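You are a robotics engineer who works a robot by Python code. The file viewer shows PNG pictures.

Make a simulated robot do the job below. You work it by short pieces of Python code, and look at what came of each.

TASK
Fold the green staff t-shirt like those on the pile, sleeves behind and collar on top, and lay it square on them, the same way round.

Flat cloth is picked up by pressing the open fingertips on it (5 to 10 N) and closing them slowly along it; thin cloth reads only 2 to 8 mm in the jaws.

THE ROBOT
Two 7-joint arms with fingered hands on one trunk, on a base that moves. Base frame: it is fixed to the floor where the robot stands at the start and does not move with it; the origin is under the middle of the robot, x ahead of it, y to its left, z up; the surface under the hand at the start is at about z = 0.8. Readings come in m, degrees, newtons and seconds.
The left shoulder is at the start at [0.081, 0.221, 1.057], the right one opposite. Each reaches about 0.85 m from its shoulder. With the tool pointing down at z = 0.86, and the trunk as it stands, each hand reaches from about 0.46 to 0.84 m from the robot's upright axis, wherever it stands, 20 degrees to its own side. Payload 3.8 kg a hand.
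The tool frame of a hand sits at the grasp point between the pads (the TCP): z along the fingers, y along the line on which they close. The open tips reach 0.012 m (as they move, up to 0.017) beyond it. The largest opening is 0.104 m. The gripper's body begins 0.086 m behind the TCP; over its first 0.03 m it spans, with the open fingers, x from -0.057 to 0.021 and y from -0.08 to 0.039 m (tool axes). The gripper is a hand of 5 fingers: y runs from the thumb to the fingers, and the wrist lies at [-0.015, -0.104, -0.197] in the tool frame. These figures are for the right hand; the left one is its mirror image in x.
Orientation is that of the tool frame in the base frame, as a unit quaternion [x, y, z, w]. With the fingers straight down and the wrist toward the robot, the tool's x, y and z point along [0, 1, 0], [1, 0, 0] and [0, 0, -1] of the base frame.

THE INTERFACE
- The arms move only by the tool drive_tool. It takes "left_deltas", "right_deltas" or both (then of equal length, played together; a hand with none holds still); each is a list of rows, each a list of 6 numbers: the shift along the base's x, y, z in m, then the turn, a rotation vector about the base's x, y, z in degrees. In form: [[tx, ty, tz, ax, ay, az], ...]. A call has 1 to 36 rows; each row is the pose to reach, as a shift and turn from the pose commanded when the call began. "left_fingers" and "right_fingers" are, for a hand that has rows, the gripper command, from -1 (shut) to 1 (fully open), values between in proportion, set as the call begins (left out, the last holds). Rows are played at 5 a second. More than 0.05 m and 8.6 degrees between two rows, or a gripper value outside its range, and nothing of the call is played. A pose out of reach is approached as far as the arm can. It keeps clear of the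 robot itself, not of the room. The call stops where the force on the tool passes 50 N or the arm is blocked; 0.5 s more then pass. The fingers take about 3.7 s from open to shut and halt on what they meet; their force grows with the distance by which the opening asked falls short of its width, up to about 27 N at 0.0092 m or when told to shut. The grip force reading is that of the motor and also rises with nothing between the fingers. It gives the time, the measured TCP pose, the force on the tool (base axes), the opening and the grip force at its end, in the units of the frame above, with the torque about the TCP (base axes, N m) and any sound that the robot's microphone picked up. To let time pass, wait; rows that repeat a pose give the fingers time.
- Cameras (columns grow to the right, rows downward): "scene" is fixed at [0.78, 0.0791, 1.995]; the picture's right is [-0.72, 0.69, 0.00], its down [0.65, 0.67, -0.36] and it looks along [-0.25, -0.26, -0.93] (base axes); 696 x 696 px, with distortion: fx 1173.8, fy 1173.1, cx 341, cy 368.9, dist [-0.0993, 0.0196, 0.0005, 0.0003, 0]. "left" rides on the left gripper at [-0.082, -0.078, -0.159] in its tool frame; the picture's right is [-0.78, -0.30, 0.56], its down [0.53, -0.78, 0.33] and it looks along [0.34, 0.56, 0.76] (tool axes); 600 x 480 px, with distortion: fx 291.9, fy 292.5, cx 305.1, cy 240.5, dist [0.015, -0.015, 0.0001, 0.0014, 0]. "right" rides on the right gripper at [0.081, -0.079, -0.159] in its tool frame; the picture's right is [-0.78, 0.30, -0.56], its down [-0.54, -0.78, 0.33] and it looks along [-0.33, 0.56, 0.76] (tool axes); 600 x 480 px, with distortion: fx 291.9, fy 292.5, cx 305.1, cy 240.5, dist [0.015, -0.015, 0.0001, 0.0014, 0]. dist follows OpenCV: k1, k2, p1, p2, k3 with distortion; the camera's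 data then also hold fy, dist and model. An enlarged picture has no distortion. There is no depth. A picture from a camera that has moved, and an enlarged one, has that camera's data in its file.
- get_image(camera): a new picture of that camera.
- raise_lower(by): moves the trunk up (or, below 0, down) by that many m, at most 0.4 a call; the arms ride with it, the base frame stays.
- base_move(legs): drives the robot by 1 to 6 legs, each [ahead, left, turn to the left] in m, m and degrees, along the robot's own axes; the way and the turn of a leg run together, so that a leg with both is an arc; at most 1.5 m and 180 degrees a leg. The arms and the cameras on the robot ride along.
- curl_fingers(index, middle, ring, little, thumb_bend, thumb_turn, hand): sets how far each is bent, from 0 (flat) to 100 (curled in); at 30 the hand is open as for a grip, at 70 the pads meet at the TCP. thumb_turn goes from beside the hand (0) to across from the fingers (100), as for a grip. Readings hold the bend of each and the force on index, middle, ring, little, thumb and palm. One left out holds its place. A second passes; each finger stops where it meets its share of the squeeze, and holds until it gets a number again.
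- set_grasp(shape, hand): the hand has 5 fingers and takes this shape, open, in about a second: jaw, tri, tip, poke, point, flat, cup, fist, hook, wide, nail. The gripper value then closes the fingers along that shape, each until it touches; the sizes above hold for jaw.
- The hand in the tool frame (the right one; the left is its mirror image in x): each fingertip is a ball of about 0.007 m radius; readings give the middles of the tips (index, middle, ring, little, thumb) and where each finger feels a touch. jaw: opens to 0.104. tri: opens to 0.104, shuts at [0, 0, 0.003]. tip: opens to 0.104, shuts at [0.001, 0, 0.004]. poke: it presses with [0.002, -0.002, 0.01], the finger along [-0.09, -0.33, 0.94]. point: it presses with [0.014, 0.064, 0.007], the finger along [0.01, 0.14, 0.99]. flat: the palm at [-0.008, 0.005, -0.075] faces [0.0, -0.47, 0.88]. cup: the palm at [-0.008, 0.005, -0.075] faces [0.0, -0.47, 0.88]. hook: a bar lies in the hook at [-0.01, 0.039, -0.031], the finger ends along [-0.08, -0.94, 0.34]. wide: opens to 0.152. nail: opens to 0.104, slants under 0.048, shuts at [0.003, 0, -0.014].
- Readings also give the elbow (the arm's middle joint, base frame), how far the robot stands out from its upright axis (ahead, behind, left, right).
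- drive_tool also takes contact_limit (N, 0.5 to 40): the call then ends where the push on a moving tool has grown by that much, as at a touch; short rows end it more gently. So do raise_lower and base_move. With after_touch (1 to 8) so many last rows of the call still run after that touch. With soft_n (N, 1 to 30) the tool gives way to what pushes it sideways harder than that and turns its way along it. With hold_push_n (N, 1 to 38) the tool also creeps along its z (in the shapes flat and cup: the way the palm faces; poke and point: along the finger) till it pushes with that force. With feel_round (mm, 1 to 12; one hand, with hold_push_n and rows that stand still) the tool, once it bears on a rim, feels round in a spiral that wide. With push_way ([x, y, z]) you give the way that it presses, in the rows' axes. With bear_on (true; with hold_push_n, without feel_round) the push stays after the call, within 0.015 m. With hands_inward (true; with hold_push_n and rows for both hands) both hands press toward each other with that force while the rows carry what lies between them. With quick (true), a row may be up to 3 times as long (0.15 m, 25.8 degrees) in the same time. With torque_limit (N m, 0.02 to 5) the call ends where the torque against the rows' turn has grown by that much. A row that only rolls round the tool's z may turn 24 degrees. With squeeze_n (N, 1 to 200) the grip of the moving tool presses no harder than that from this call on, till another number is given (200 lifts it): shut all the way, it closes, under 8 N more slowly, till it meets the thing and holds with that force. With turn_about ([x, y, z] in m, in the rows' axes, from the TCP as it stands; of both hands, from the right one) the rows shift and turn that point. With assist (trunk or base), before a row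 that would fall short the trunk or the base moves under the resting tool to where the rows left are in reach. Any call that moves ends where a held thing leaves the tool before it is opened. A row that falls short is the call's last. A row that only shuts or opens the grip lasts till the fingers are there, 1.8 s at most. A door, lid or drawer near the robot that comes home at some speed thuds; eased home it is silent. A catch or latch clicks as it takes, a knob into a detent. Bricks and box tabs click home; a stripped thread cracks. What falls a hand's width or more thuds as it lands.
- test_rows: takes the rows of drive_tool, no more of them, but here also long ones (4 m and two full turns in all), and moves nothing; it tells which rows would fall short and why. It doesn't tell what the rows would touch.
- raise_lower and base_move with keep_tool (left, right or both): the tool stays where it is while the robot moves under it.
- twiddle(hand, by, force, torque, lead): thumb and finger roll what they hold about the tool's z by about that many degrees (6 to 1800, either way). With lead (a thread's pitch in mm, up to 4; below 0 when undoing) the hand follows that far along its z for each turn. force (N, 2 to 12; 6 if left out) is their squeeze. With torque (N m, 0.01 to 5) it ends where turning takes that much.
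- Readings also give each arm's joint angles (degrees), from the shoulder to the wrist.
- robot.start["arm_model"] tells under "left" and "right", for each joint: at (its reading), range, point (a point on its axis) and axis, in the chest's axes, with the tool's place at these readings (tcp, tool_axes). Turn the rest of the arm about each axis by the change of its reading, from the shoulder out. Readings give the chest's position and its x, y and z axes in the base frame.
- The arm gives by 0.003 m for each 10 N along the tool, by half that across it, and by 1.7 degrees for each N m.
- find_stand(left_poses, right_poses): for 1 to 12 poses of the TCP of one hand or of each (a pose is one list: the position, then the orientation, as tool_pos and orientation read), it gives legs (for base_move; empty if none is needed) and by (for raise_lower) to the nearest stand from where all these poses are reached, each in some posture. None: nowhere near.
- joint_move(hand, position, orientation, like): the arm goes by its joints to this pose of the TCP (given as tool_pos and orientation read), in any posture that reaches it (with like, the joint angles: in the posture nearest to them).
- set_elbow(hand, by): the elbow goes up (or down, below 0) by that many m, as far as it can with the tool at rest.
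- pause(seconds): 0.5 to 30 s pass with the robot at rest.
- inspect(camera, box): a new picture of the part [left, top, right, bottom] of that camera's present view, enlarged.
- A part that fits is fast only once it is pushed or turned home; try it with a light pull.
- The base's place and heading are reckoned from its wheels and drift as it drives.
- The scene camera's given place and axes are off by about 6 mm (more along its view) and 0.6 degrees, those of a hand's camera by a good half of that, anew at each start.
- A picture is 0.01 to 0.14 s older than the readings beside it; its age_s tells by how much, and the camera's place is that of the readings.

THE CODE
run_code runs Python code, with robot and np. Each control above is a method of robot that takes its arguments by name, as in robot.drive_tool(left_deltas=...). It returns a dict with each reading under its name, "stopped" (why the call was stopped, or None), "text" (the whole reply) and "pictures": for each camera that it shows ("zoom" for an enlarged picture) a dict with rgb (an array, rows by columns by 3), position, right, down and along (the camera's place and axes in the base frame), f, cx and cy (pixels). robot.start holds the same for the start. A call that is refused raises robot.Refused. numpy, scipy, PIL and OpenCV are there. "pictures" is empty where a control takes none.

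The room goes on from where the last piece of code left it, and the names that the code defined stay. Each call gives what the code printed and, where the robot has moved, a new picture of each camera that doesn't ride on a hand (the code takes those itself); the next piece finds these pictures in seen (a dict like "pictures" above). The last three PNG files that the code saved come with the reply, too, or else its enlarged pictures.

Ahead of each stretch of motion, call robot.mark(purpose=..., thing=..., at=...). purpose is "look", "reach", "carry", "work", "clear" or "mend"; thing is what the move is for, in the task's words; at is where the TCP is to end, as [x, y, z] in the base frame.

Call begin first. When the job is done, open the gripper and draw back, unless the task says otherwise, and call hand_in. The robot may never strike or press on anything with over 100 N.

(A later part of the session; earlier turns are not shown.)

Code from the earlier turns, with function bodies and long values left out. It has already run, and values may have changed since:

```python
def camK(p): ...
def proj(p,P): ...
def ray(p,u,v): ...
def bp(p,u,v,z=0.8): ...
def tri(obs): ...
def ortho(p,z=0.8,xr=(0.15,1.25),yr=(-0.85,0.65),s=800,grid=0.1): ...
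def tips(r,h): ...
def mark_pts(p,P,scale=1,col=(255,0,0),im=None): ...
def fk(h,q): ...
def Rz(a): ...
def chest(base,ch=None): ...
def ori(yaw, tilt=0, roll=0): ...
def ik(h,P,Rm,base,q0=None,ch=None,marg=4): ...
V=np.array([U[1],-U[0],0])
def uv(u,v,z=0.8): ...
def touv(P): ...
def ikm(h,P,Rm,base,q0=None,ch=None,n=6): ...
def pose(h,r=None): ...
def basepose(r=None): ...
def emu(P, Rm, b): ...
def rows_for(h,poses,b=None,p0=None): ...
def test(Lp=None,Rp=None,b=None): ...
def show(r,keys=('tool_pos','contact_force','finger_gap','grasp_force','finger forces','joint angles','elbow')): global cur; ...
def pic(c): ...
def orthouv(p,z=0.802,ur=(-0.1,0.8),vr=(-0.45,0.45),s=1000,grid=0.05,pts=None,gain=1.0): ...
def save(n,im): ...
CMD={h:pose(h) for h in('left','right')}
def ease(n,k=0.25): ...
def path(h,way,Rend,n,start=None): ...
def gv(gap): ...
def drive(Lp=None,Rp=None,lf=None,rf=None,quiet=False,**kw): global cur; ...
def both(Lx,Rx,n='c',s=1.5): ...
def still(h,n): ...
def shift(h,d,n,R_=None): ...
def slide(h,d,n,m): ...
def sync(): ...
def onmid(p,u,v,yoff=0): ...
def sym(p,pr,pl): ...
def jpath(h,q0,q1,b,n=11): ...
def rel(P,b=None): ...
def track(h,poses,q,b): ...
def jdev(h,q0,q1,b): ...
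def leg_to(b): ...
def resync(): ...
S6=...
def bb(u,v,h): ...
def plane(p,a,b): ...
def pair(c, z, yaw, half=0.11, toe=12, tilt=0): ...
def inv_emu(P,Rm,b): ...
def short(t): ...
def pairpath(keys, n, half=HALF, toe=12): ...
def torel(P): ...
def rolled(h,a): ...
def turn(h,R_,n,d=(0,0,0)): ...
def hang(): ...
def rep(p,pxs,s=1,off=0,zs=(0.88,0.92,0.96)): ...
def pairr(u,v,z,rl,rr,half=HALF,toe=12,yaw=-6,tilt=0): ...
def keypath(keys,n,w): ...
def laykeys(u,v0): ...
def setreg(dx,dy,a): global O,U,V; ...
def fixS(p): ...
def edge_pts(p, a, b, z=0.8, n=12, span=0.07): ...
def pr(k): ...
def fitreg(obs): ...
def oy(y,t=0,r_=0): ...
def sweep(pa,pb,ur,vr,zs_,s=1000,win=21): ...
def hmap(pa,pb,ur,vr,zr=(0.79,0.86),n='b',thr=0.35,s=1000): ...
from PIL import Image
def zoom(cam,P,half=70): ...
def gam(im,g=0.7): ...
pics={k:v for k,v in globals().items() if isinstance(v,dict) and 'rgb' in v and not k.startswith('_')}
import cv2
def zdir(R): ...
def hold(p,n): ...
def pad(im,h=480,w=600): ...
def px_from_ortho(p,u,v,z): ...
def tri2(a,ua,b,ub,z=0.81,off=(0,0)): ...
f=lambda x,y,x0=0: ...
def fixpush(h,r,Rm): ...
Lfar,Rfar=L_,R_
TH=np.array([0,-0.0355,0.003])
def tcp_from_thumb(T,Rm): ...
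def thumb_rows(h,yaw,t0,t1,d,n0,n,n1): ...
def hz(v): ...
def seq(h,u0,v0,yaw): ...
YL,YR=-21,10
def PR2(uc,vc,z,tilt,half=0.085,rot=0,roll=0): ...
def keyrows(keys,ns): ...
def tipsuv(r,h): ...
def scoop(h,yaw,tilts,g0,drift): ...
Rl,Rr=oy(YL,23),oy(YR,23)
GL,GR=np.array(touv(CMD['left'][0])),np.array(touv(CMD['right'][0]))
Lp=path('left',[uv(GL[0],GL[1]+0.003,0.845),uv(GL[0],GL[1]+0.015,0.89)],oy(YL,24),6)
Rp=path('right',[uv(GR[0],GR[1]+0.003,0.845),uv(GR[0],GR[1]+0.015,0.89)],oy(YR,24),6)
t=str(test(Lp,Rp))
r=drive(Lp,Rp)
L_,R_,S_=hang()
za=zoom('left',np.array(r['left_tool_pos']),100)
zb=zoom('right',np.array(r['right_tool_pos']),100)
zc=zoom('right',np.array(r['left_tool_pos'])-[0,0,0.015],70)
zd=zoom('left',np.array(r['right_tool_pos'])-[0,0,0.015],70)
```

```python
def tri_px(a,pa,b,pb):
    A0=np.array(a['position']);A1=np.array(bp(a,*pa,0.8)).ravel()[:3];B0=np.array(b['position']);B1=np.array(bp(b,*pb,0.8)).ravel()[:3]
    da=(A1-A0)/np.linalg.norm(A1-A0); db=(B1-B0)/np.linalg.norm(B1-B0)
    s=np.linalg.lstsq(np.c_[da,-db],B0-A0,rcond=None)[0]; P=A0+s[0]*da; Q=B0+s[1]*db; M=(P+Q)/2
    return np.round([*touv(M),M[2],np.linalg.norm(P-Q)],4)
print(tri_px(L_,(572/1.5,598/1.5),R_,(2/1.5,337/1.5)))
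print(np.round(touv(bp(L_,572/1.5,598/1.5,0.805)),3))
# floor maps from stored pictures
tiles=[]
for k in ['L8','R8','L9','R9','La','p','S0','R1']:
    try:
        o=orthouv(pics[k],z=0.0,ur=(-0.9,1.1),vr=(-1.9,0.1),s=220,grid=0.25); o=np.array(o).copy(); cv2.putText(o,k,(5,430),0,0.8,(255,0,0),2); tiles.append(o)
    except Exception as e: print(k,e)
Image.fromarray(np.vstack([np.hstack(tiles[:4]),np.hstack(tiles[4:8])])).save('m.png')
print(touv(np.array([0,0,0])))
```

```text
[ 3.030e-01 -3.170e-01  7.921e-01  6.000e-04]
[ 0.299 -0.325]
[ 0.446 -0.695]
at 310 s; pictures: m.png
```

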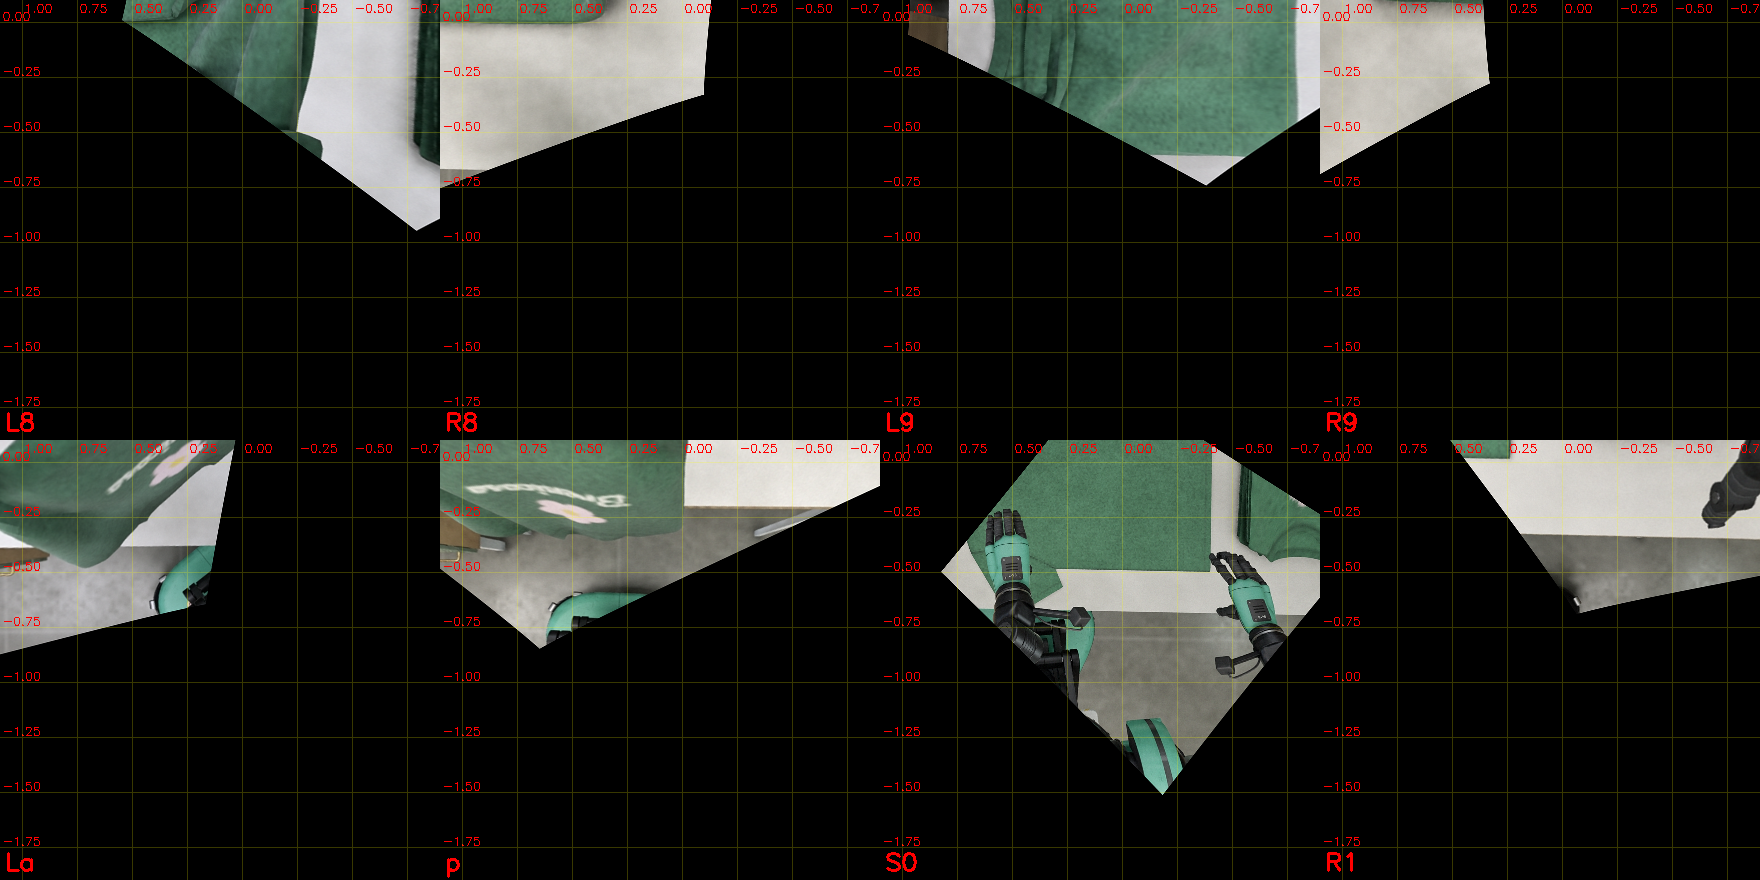

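```python
tiles=[np.array(orthouv(p,z=0.0,ur=(-0.9,1.1),vr=(-1.9,0.1),s=300,grid=0.25)) for p in (Lfar,Rfar,S6)]
Image.fromarray(np.hstack(tiles)).save('m.png')
print(r['stands out'])
for bv in (-0.83,-0.87,-0.91):
  for tl in (25,35,45,55):
    a,b=PR2(0.206,-0.392,0.805,tl,half=0.08)
    print(bv,tl,str(test([a],[b],bb(0.224,bv,-5.2)))[:170].replace('\n',' | '))
```

```text
[0.54, 0.36, 0.5, 0.53]
-0.83 25 left hand would fall short: row 1 (row 1: joint 4 at its end (1 is at the shoulder); short by 0.046 m and 0.0 degrees; the last pose is in reach with the trunk moved by 0
-0.83 35 left hand would fall short: row 1 (row 1: joint 4 at its end (1 is at the shoulder); short by 0.063 m and 7.0 degrees; the last pose is in reach with the trunk moved by 0
-0.83 45 left hand would fall short: row 1 (row 1: joint 4 at its end (1 is at the shoulder); short by 0.069 m and 14.0 degrees; another posture of the arm reaches the last pose; 
-0.83 55 left hand would fall short: row 1 (row 1: joint 4 at its end (1 is at the shoulder); short by 0.076 m and 23.0 degrees; another posture of the arm reaches the last pose; 
-0.87 25 every row is in reach
-0.87 35 every row is in reach
-0.87 45 every row is in reach
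-0.87 55 every row is in reach
-0.91 25 every row is in reach
-0.91 35 every row is in reach
-0.91 45 every row is in reach
-0.91 55 every row is in reach
at 310 s; pictures: scene, m.png
```

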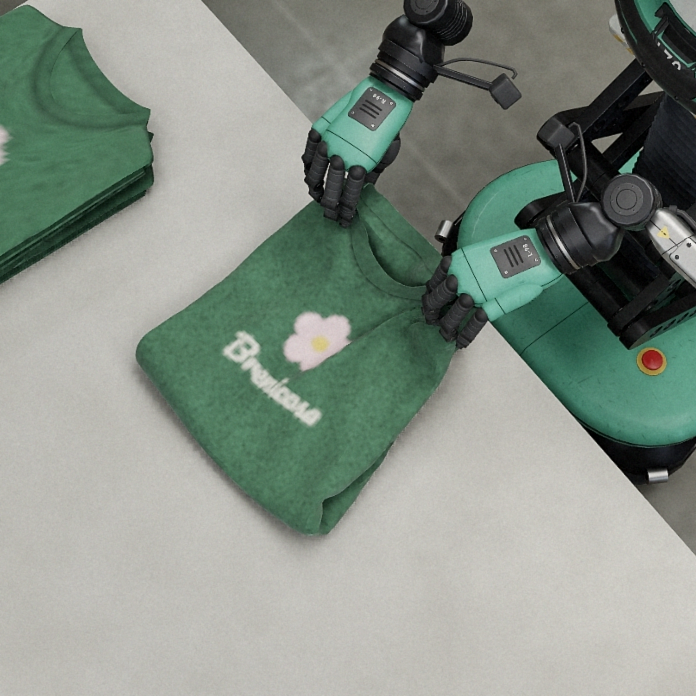

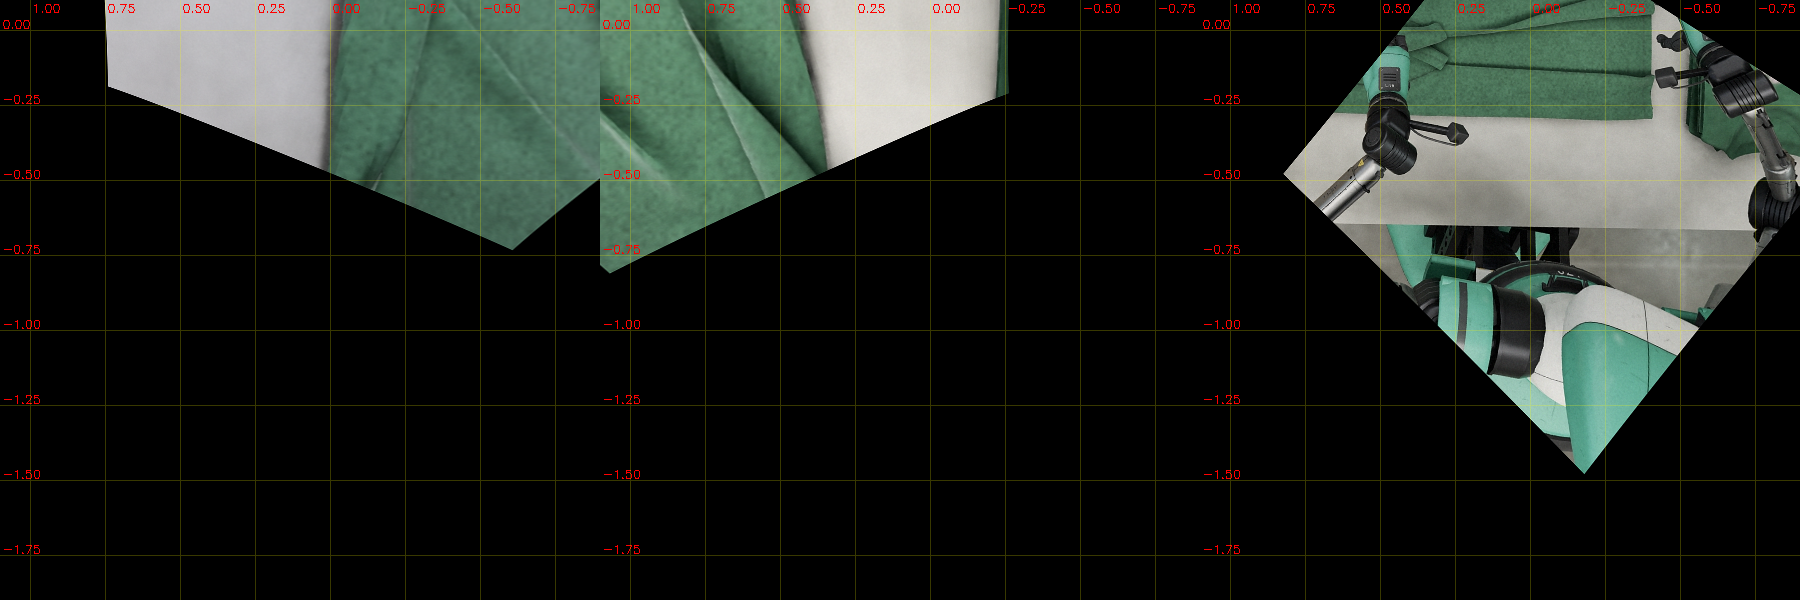

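```python
robot.mark(purpose='mend',thing='folded green staff t-shirt',at=[float(x) for x in uv(0.285,-0.375,0.825)])
B11=bb(0.21,-0.885,-5.2); keepC=dict(CMD)
r=robot.base_move(legs=[leg_to(B11)],keep_tool='both'); cur=r; resync()
print(r['stopped'], r['robot x, y, heading'], touv(np.array([*r['robot x, y, heading'][:2],0])),r['left_grasp_force'],r['right_grasp_force'])
for h in ('left','right'): print(h,np.round(touv(CMD[h][0]),3),CMD[h][0][2])
Rl,Rr=oy(YL,23),oy(YR,23)
Lp=path('left',[uv(0.285,-0.298,0.85),uv(0.285,-0.301,0.824)],Rl,6); Rp=path('right',[uv(0.127,-0.293,0.85),uv(0.127,-0.296,0.822)],Rr,6)
r=drive(Lp,Rp,quiet=True)
dv_=uv(0,-0.048,0)-uv(0,0,0)
Lp=still('left',3); Rp=still('right',3)
Lp+=[(CMD['left'][0]+dv_*k/8,Rl) for k in range(1,9)]; Rp+=[(CMD['right'][0]+dv_*k/8,Rr) for k in range(1,9)]
r=drive(Lp,Rp,hold_push_n=3,push_way=[0,0,-1]); fixpush('left',r,Rl); fixpush('right',r,Rr)
L_,R_,S_=hang()
save('o',np.hstack([orthouv(p,z=0.808,ur=(-0.02,0.47),vr=(-0.46,0.04),s=1250,gain=1.3) for p in (S_,L_,R_)]))
```

```text
None [-0.209, -0.2193, -4.6] [ 0.21  -0.884] 26.9 26.6
left [ 0.287 -0.29 ] 0.8877
right [ 0.129 -0.284] 0.8887
  NOTE ["left joints allow a turn about the tool's z of: [40.0, -110.0]", "right joints allow a turn about the tool's z of: [120.0, -40.0]"]
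t 317.7 stopped None base [-0.2091, -0.2193, -4.6] chest [-0.1657, -0.2216, 1.0682]
left {'tool_pos': [0.3303, -0.1912, 0.8273], 'contact_force': [1.1, 0.1, 3.4], 'finger_gap': 0.0, 'grasp_force': 26.7, 'finger forces': [0.0, 0.0, 0.1, 0.0, 0.0, 0.0], 'joint angles': [81.1, 54.4, -84.2, 130.3, 13.8, -64.0, 75.6], 'elbow': [0.089, 0.2, 0.985]}
   uv [ 0.285 -0.349]
right {'tool_pos': [0.3218, -0.3488, 0.8217], 'contact_force': [1.1, 0.0, 2.3], 'finger_gap': 0.0, 'grasp_force': 27.3, 'finger forces': [0.0, 0.1, 0.0, 0.1, 0.0, 0.0], 'joint angles': [92.6, 57.1, -96.5, 129.6, 14.7, -58.3, 80.6], 'elbow': [0.0131, -0.6889, 1.0178]}
   uv [ 0.127 -0.344]
  NOTE ["left joints allow a turn about the tool's z of: [50.0, -100.0]", "right joints allow a turn about the tool's z of: [100.0, -50.0]"]
at 318 s; pictures: scene, c.png, o.png
```

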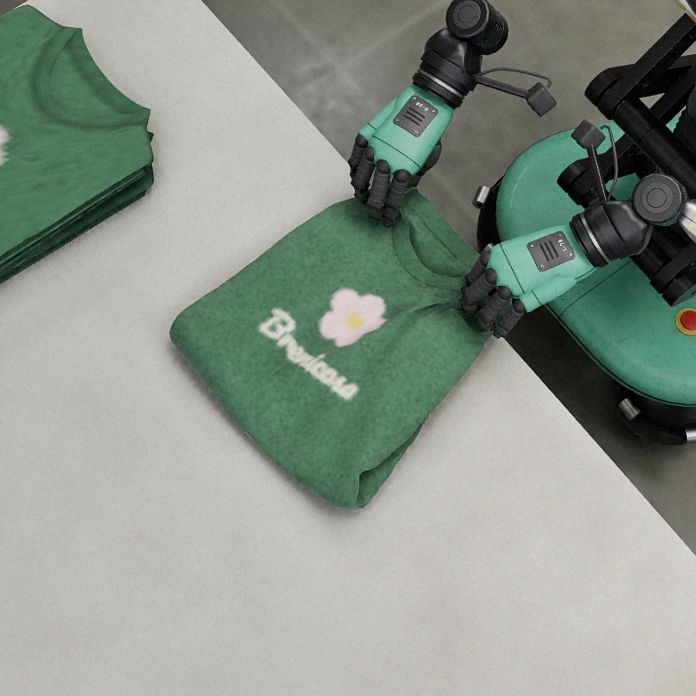

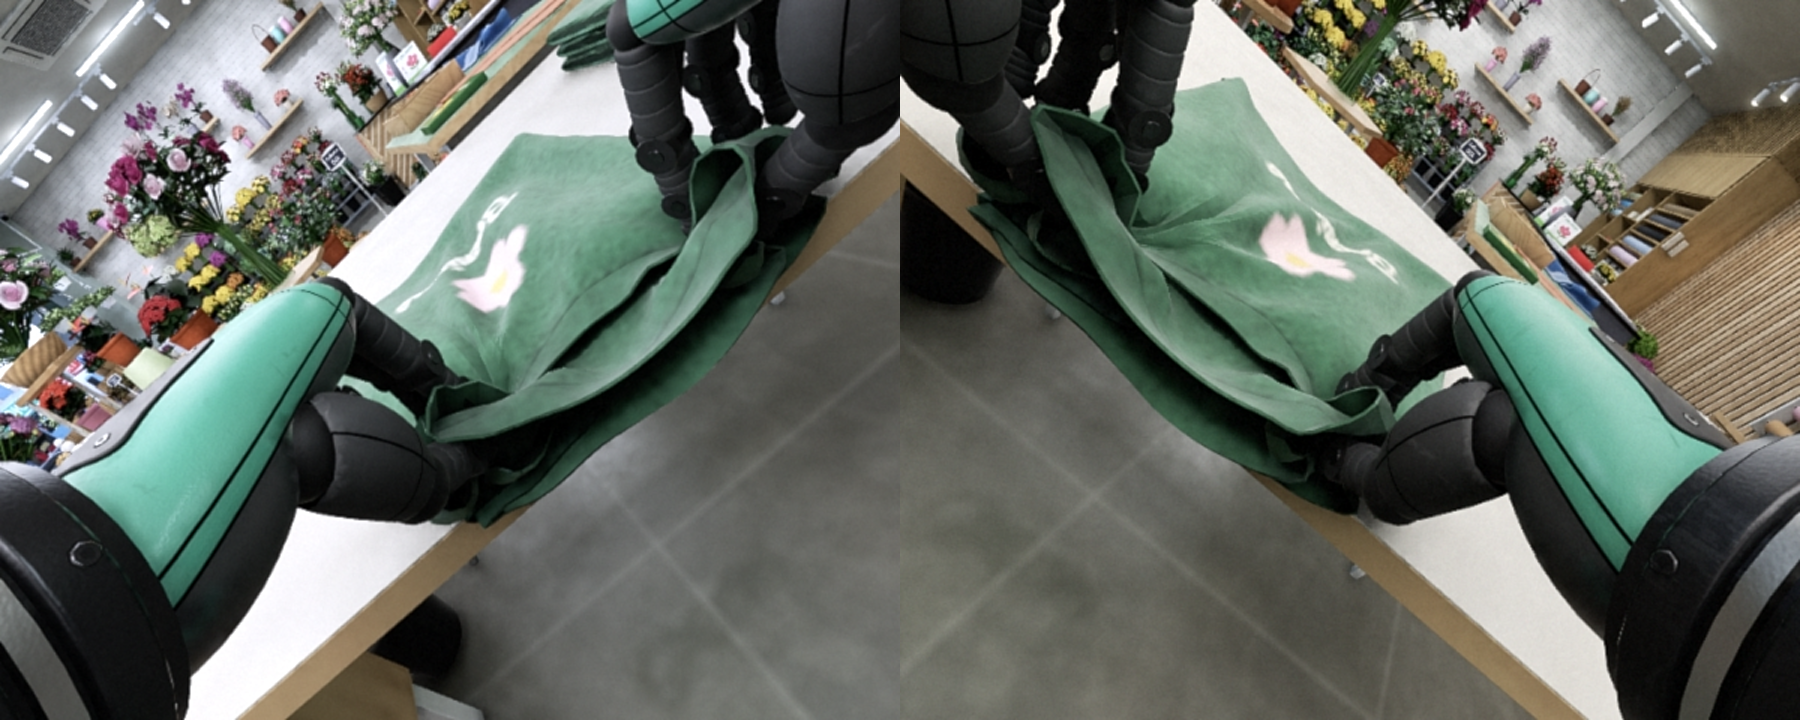

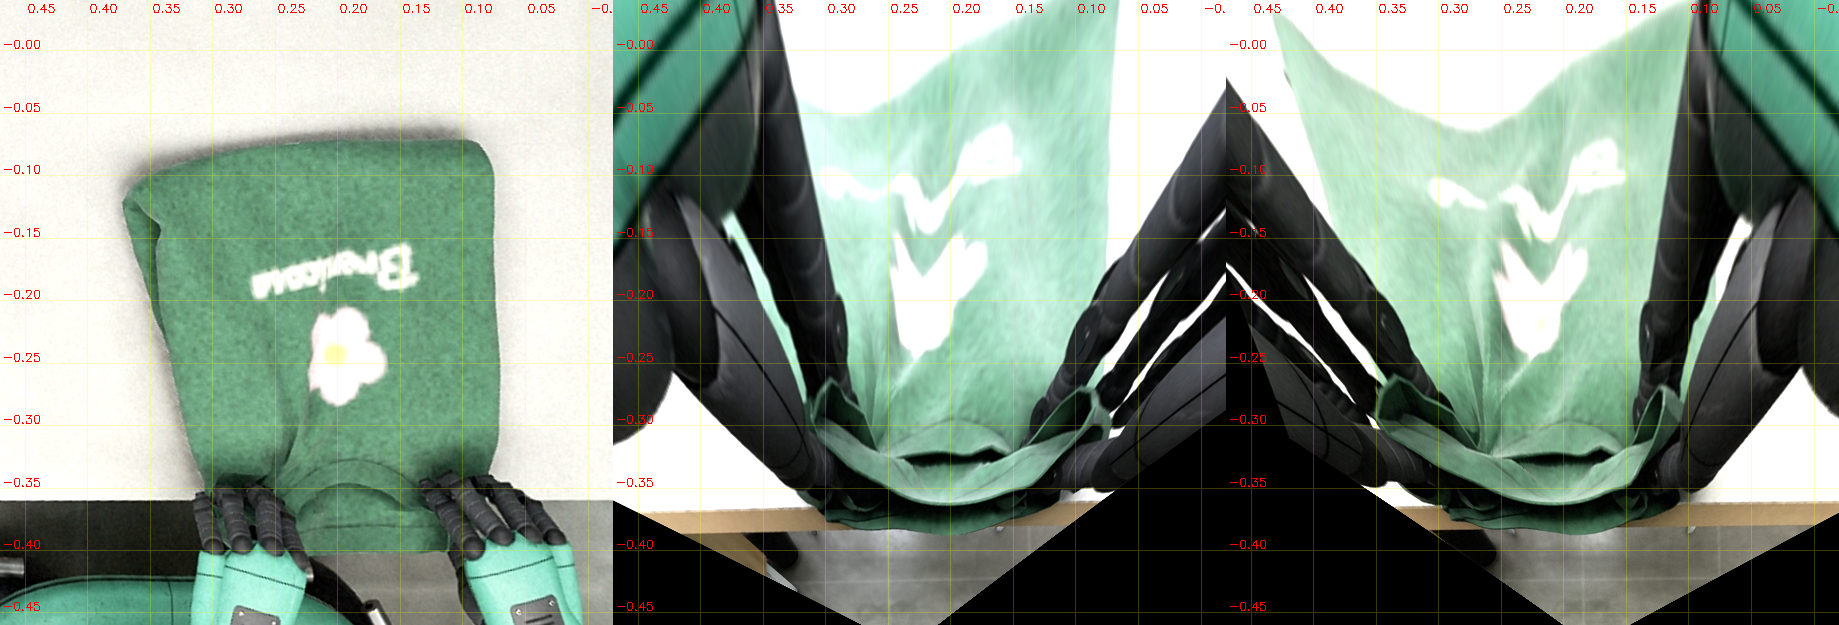

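```python
print(CMD, basepose)
L,R,S=hang()
```

```text
{'left': (array([ 0.3303, -0.1912,  0.8253]), array([[ 0.34202014,  0.86499162,  0.36716716],
       [ 0.93969262, -0.3148312 , -0.13363792],
       [ 0.        ,  0.39073113, -0.92050485]])), 'right': (array([ 0.3218, -0.3488,  0.8197]), array([[-0.190809  ,  0.90359259,  0.3835523 ],
       [ 0.98162718,  0.17564061,  0.07455501],
       [ 0.        ,  0.39073113, -0.92050485]]))} <function basepose at 0x7fcfbc99f560>
at 319 s; pictures: c.png
```

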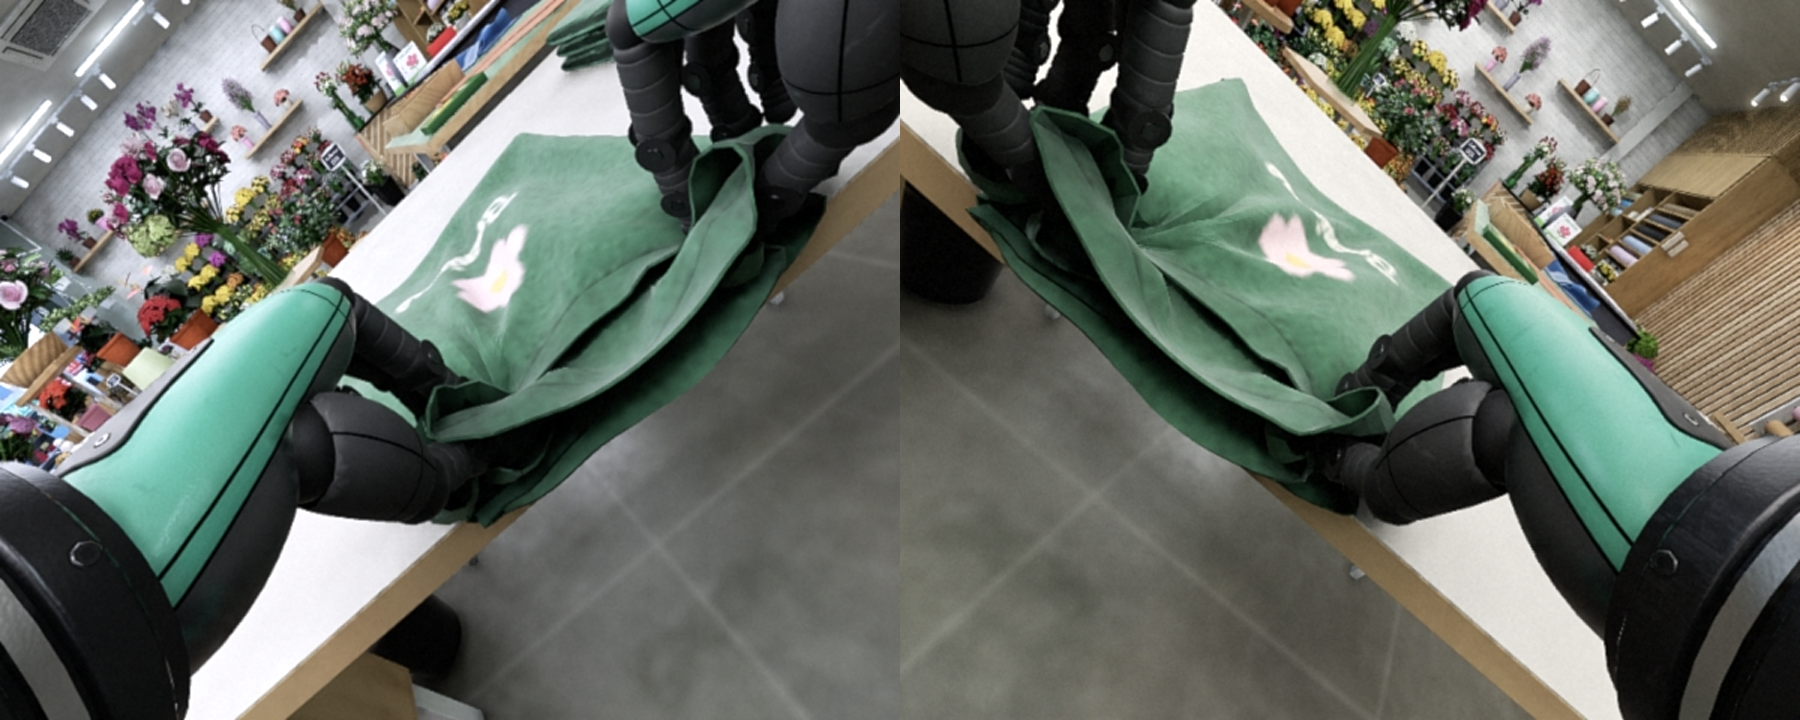

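```python
print(basepose()); 
for h in('left','right'): print(h,touv(pose(h)[0]),pose(h)[0],tipsuv(cur,h),cur[h+'_opening'] if h+'_opening' in cur else None)
print([k for k in cur.keys()])
save('a',gam(orthouv(S,0.82,(-0.42,0.5),(-0.5,0.25),1300,0.05),0.8))
zl=zoom('left',pose('right')[0],110); zr=zoom('right',pose('left')[0],110)
save('b',np.hstack([pad(gam(zl['rgb'],0.55),640,800),pad(gam(zr['rgb'],0.55),640,800)]))
```

```text
[-0.2091 -0.2193 -4.6   ]
left [ 0.285 -0.349] [ 0.3303 -0.1912  0.8273] [(np.float64(0.276), np.float64(-0.34), np.float64(0.8262)), (np.float64(0.291), np.float64(-0.343), np.float64(0.8237)), (np.float64(0.312), np.float64(-0.342), np.float64(0.8261)), (np.float64(0.327), np.float64(-0.341), np.float64(0.8399)), (np.float64(0.283), np.float64(-0.353), np.float64(0.8231))] None
right [ 0.127 -0.344] [ 0.3218 -0.3488  0.8217] [(np.float64(0.136), np.float64(-0.338), np.float64(0.8202)), (np.float64(0.122), np.float64(-0.335), np.float64(0.8195)), (np.float64(0.1), np.float64(-0.336), np.float64(0.8218)), (np.float64(0.086), np.float64(-0.336), np.float64(0.8337)), (np.float64(0.127), np.float64(-0.354), np.float64(0.8141))] None
['stopped', 'text', 'clock', 'left_tool_pos', 'left_orientation', 'left_contact_force', 'left_torque', 'left_finger_gap', 'left_grasp_force', 'left_shape', 'left_bend', 'left_finger forces', 'left_fingertips', 'left_joint angles', 'left_elbow', 'right_tool_pos', 'right_orientation', 'right_contact_force', 'right_torque', 'right_finger_gap', 'right_grasp_force', 'right_shape', 'right_bend', 'right_finger forces', 'right_fingertips', 'right_joint angles', 'right_elbow', "left joints allow a turn about the tool's z of", "right joints allow a turn about the tool's z of", 'trunk travel left (down, up)', 'robot x, y, heading',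 'stands out', 'chest position', 'chest axes', 'pictures']
at 319 s; pictures: a.png, b.png
```

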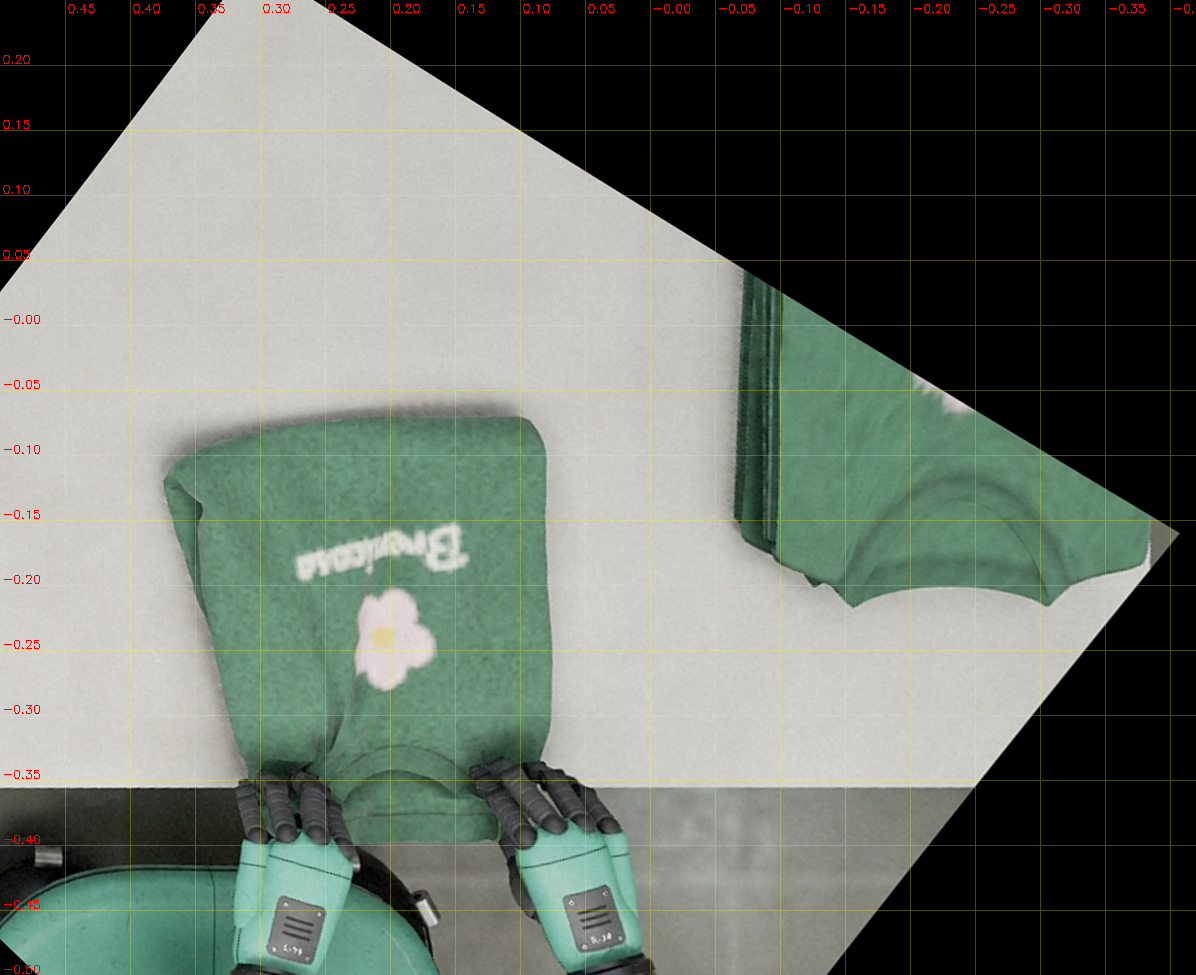

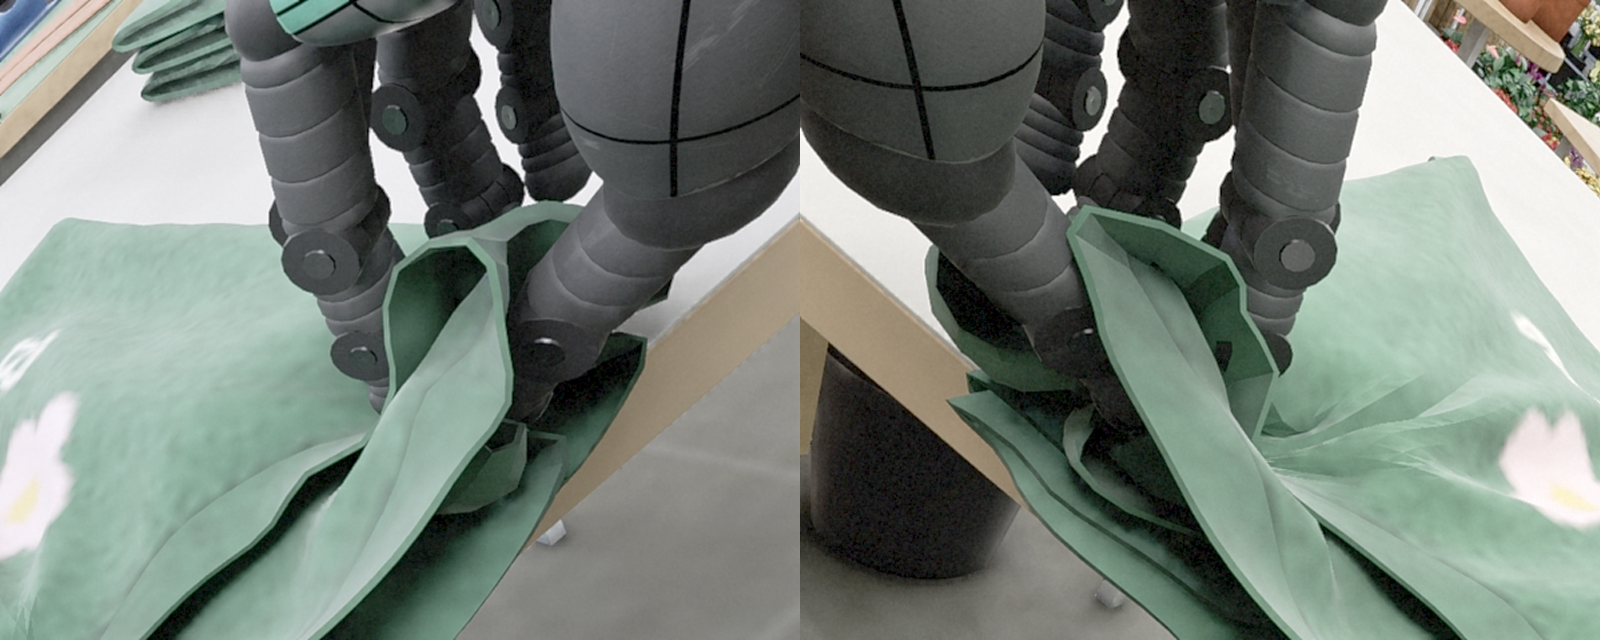

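```python
d=-V*0.032+np.array([0,0,0.0015])
Lp=slide('left',d,5,0); Rp=slide('right',d,5,0)
print(test(Lp,Rp))
robot.mark(purpose='mend',thing='green staff t-shirt',at=[float(x) for x in Lp[-1][0]])
r=drive(Lp,Rp)
L,R,S=hang()
save('a',gam(orthouv(S,0.82,(-0.1,0.5),(-0.5,0.05),1600,0.05),0.8))
zl=zoom('left',pose('right')[0],130); zr=zoom('right',pose('left')[0],130)
save('b',np.hstack([pad(gam(zl['rgb'],0.55),640,800),pad(gam(zr['rgb'],0.55),640,800)]))
```

```text
every row is in reach
t 319.9 stopped None base [-0.2091, -0.2193, -4.6] chest [-0.1658, -0.2216, 1.0682]
left {'tool_pos': [0.298, -0.1881, 0.8279], 'contact_force': [0.2, 0.0, 0.9], 'finger_gap': 0.0, 'grasp_force': 27.2, 'finger forces': [0.0, 0.1, 0.0, 0.1, 0.0, 0.0], 'joint angles': [79.1, 56.6, -84.2, 136.6, 11.6, -67.8, 77.1], 'elbow': [0.0791, 0.2078, 0.9821]}
   uv [ 0.285 -0.381]
right {'tool_pos': [0.2895, -0.3465, 0.8227], 'contact_force': [0.2, -0.1, 0.9], 'finger_gap': 0.0, 'grasp_force': 26.8, 'finger forces': [0.1, 0.0, 0.0, 0.1, 0.1, 0.1], 'joint angles': [90.9, 59.7, -96.4, 136.0, 12.4, -62.1, 81.8], 'elbow': [0.001, -0.6961, 1.0152]}
   uv [ 0.127 -0.376]
  NOTE ["left joints allow a turn about the tool's z of: [250.0, -90.0]", "right joints allow a turn about the tool's z of: [100.0, -50.0]"]
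at 320 s; pictures: scene, c.png, a.png, b.png
```

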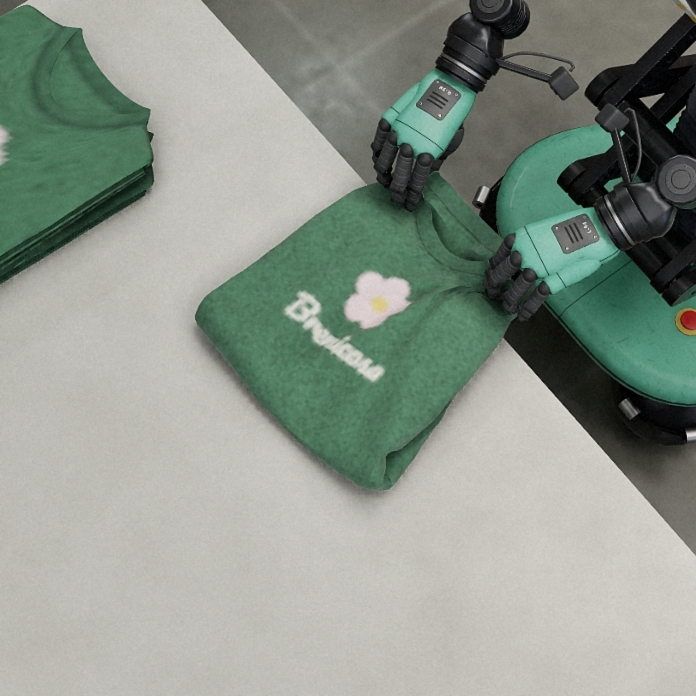

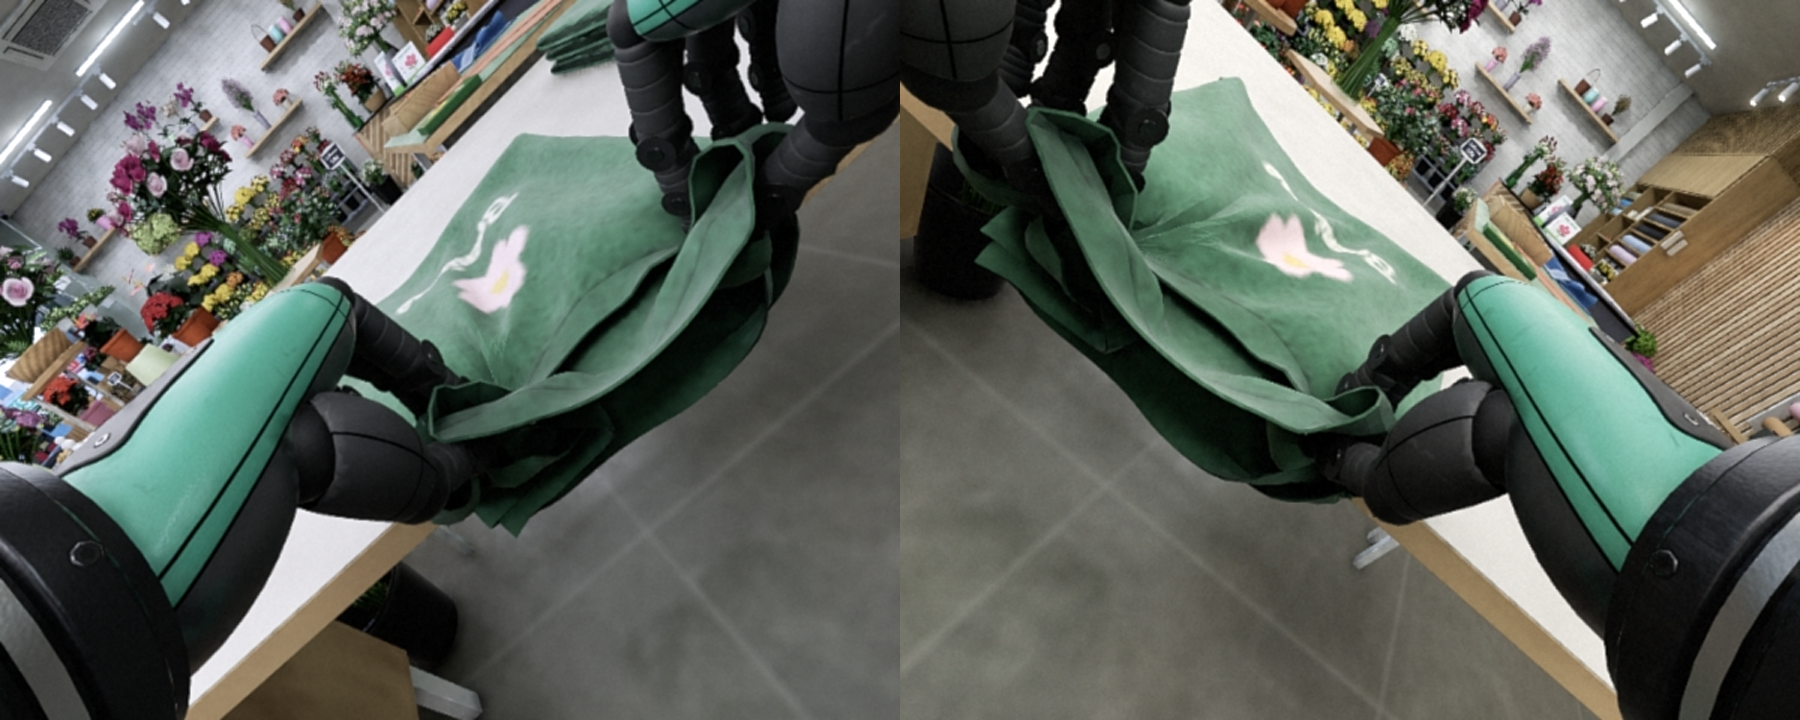

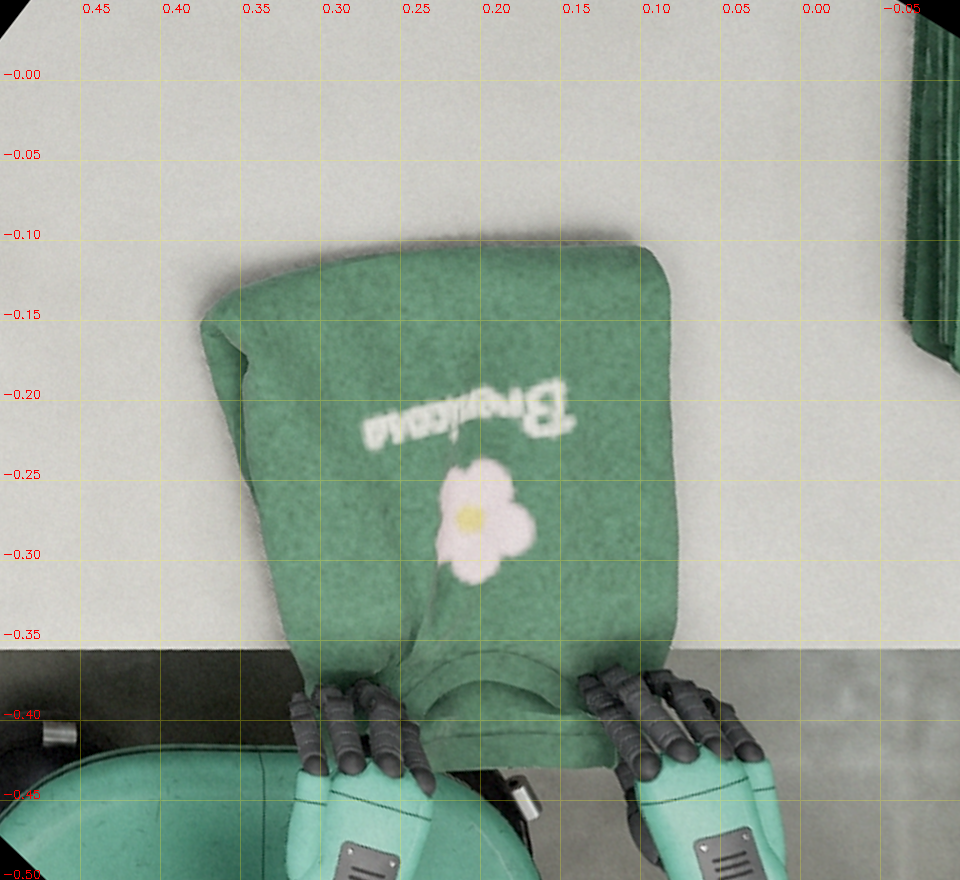

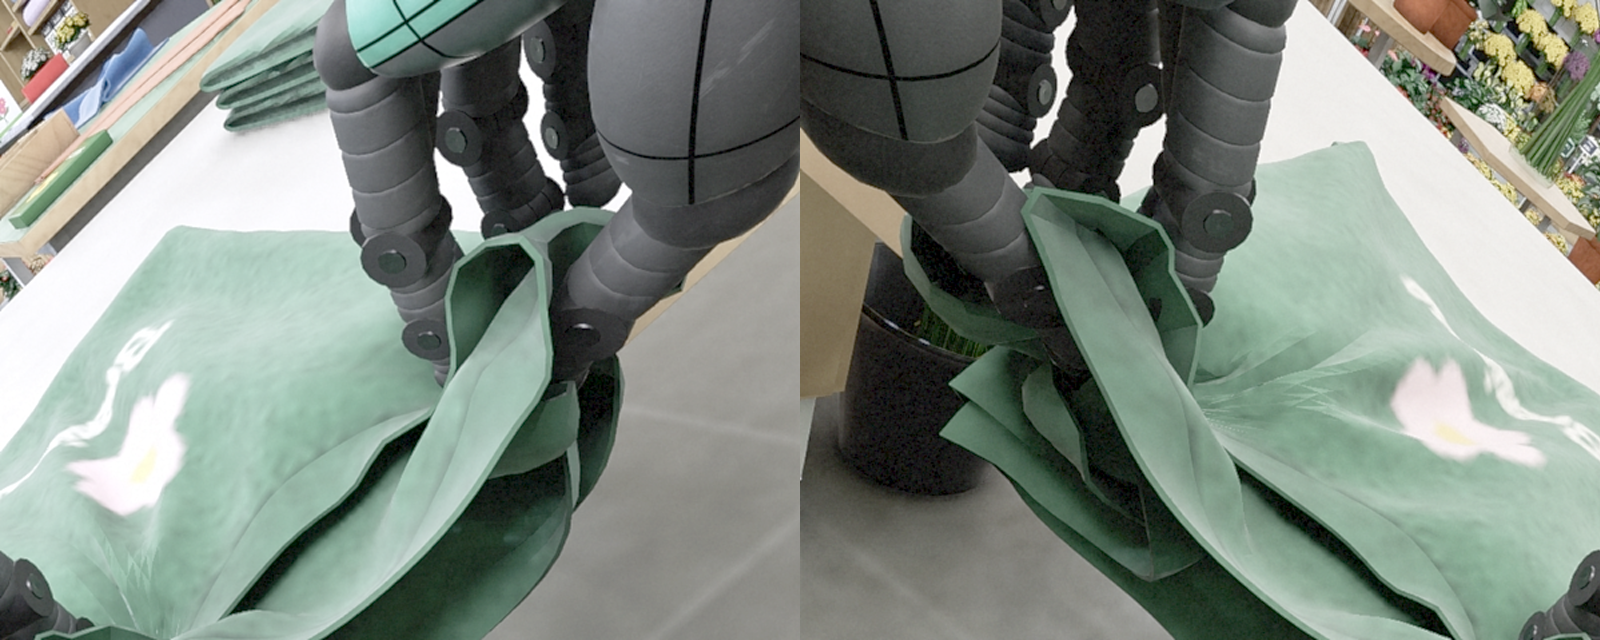

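```python
print(tri_px(L,(344.7,356.7),R,(50.7,174)))
print(tri_px(L,(326.7,352),R,(54,154)))
for c,p,pp in (('L',L,[(140,450),(200,410),(270,358)]),('R',R,[(330,355),(400,411),(470,468),(5,75)])):
    print(c,[np.round(touv(bp(p,*q,0.8)),3) for q in pp])
zl=robot.inspect(camera='left',box=[260,230,460,390])['pictures']['zoom']; zr=robot.inspect(camera='right',box=[0,90,200,250])['pictures']['zoom']
save('a',np.hstack([pad(gam(zl['rgb'],0.5),640,800),pad(gam(zr['rgb'],0.5),640,800)]))
zl2=robot.inspect(camera='left',box=[400,90,600,250])['pictures']['zoom']; zr2=robot.inspect(camera='right',box=[150,220,350,380])['pictures']['zoom']
save('b',np.hstack([pad(gam(zl2['rgb'],0.5),640,800),pad(gam(zr2['rgb'],0.5),640,800)]))
print(zl['rgb'].shape, tipsuv(cur,'left'), tipsuv(cur,'right'), TH)
```

```text
[ 3.050e-01 -3.820e-01  7.598e-01  1.000e-04]
[ 3.140e-01 -3.740e-01  7.677e-01  1.000e-04]
L [array([ 0.499, -0.354]), array([ 0.422, -0.366]), array([ 0.345, -0.373])]
R [array([ 0.08 , -0.376]), array([ 0.009, -0.37 ]), array([-0.07 , -0.365]), array([ 0.35 , -0.384])]
(479, 600, 3) [(np.float64(0.276), np.float64(-0.372), np.float64(0.8267)), (np.float64(0.291), np.float64(-0.375), np.float64(0.8243)), (np.float64(0.312), np.float64(-0.375), np.float64(0.8267)), (np.float64(0.327), np.float64(-0.373), np.float64(0.8405)), (np.float64(0.283), np.float64(-0.386), np.float64(0.8238))] [(np.float64(0.135), np.float64(-0.371), np.float64(0.8212)), (np.float64(0.121), np.float64(-0.368), np.float64(0.8205)), (np.float64(0.1), np.float64(-0.368), np.float64(0.8227)), (np.float64(0.086), np.float64(-0.368), np.float64(0.8346)), (np.float64(0.126), np.float64(-0.386), np.float64(0.8152))] [ 0.     -0.0355  0.003 ]
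at 320 s; pictures: a.png, b.png
```

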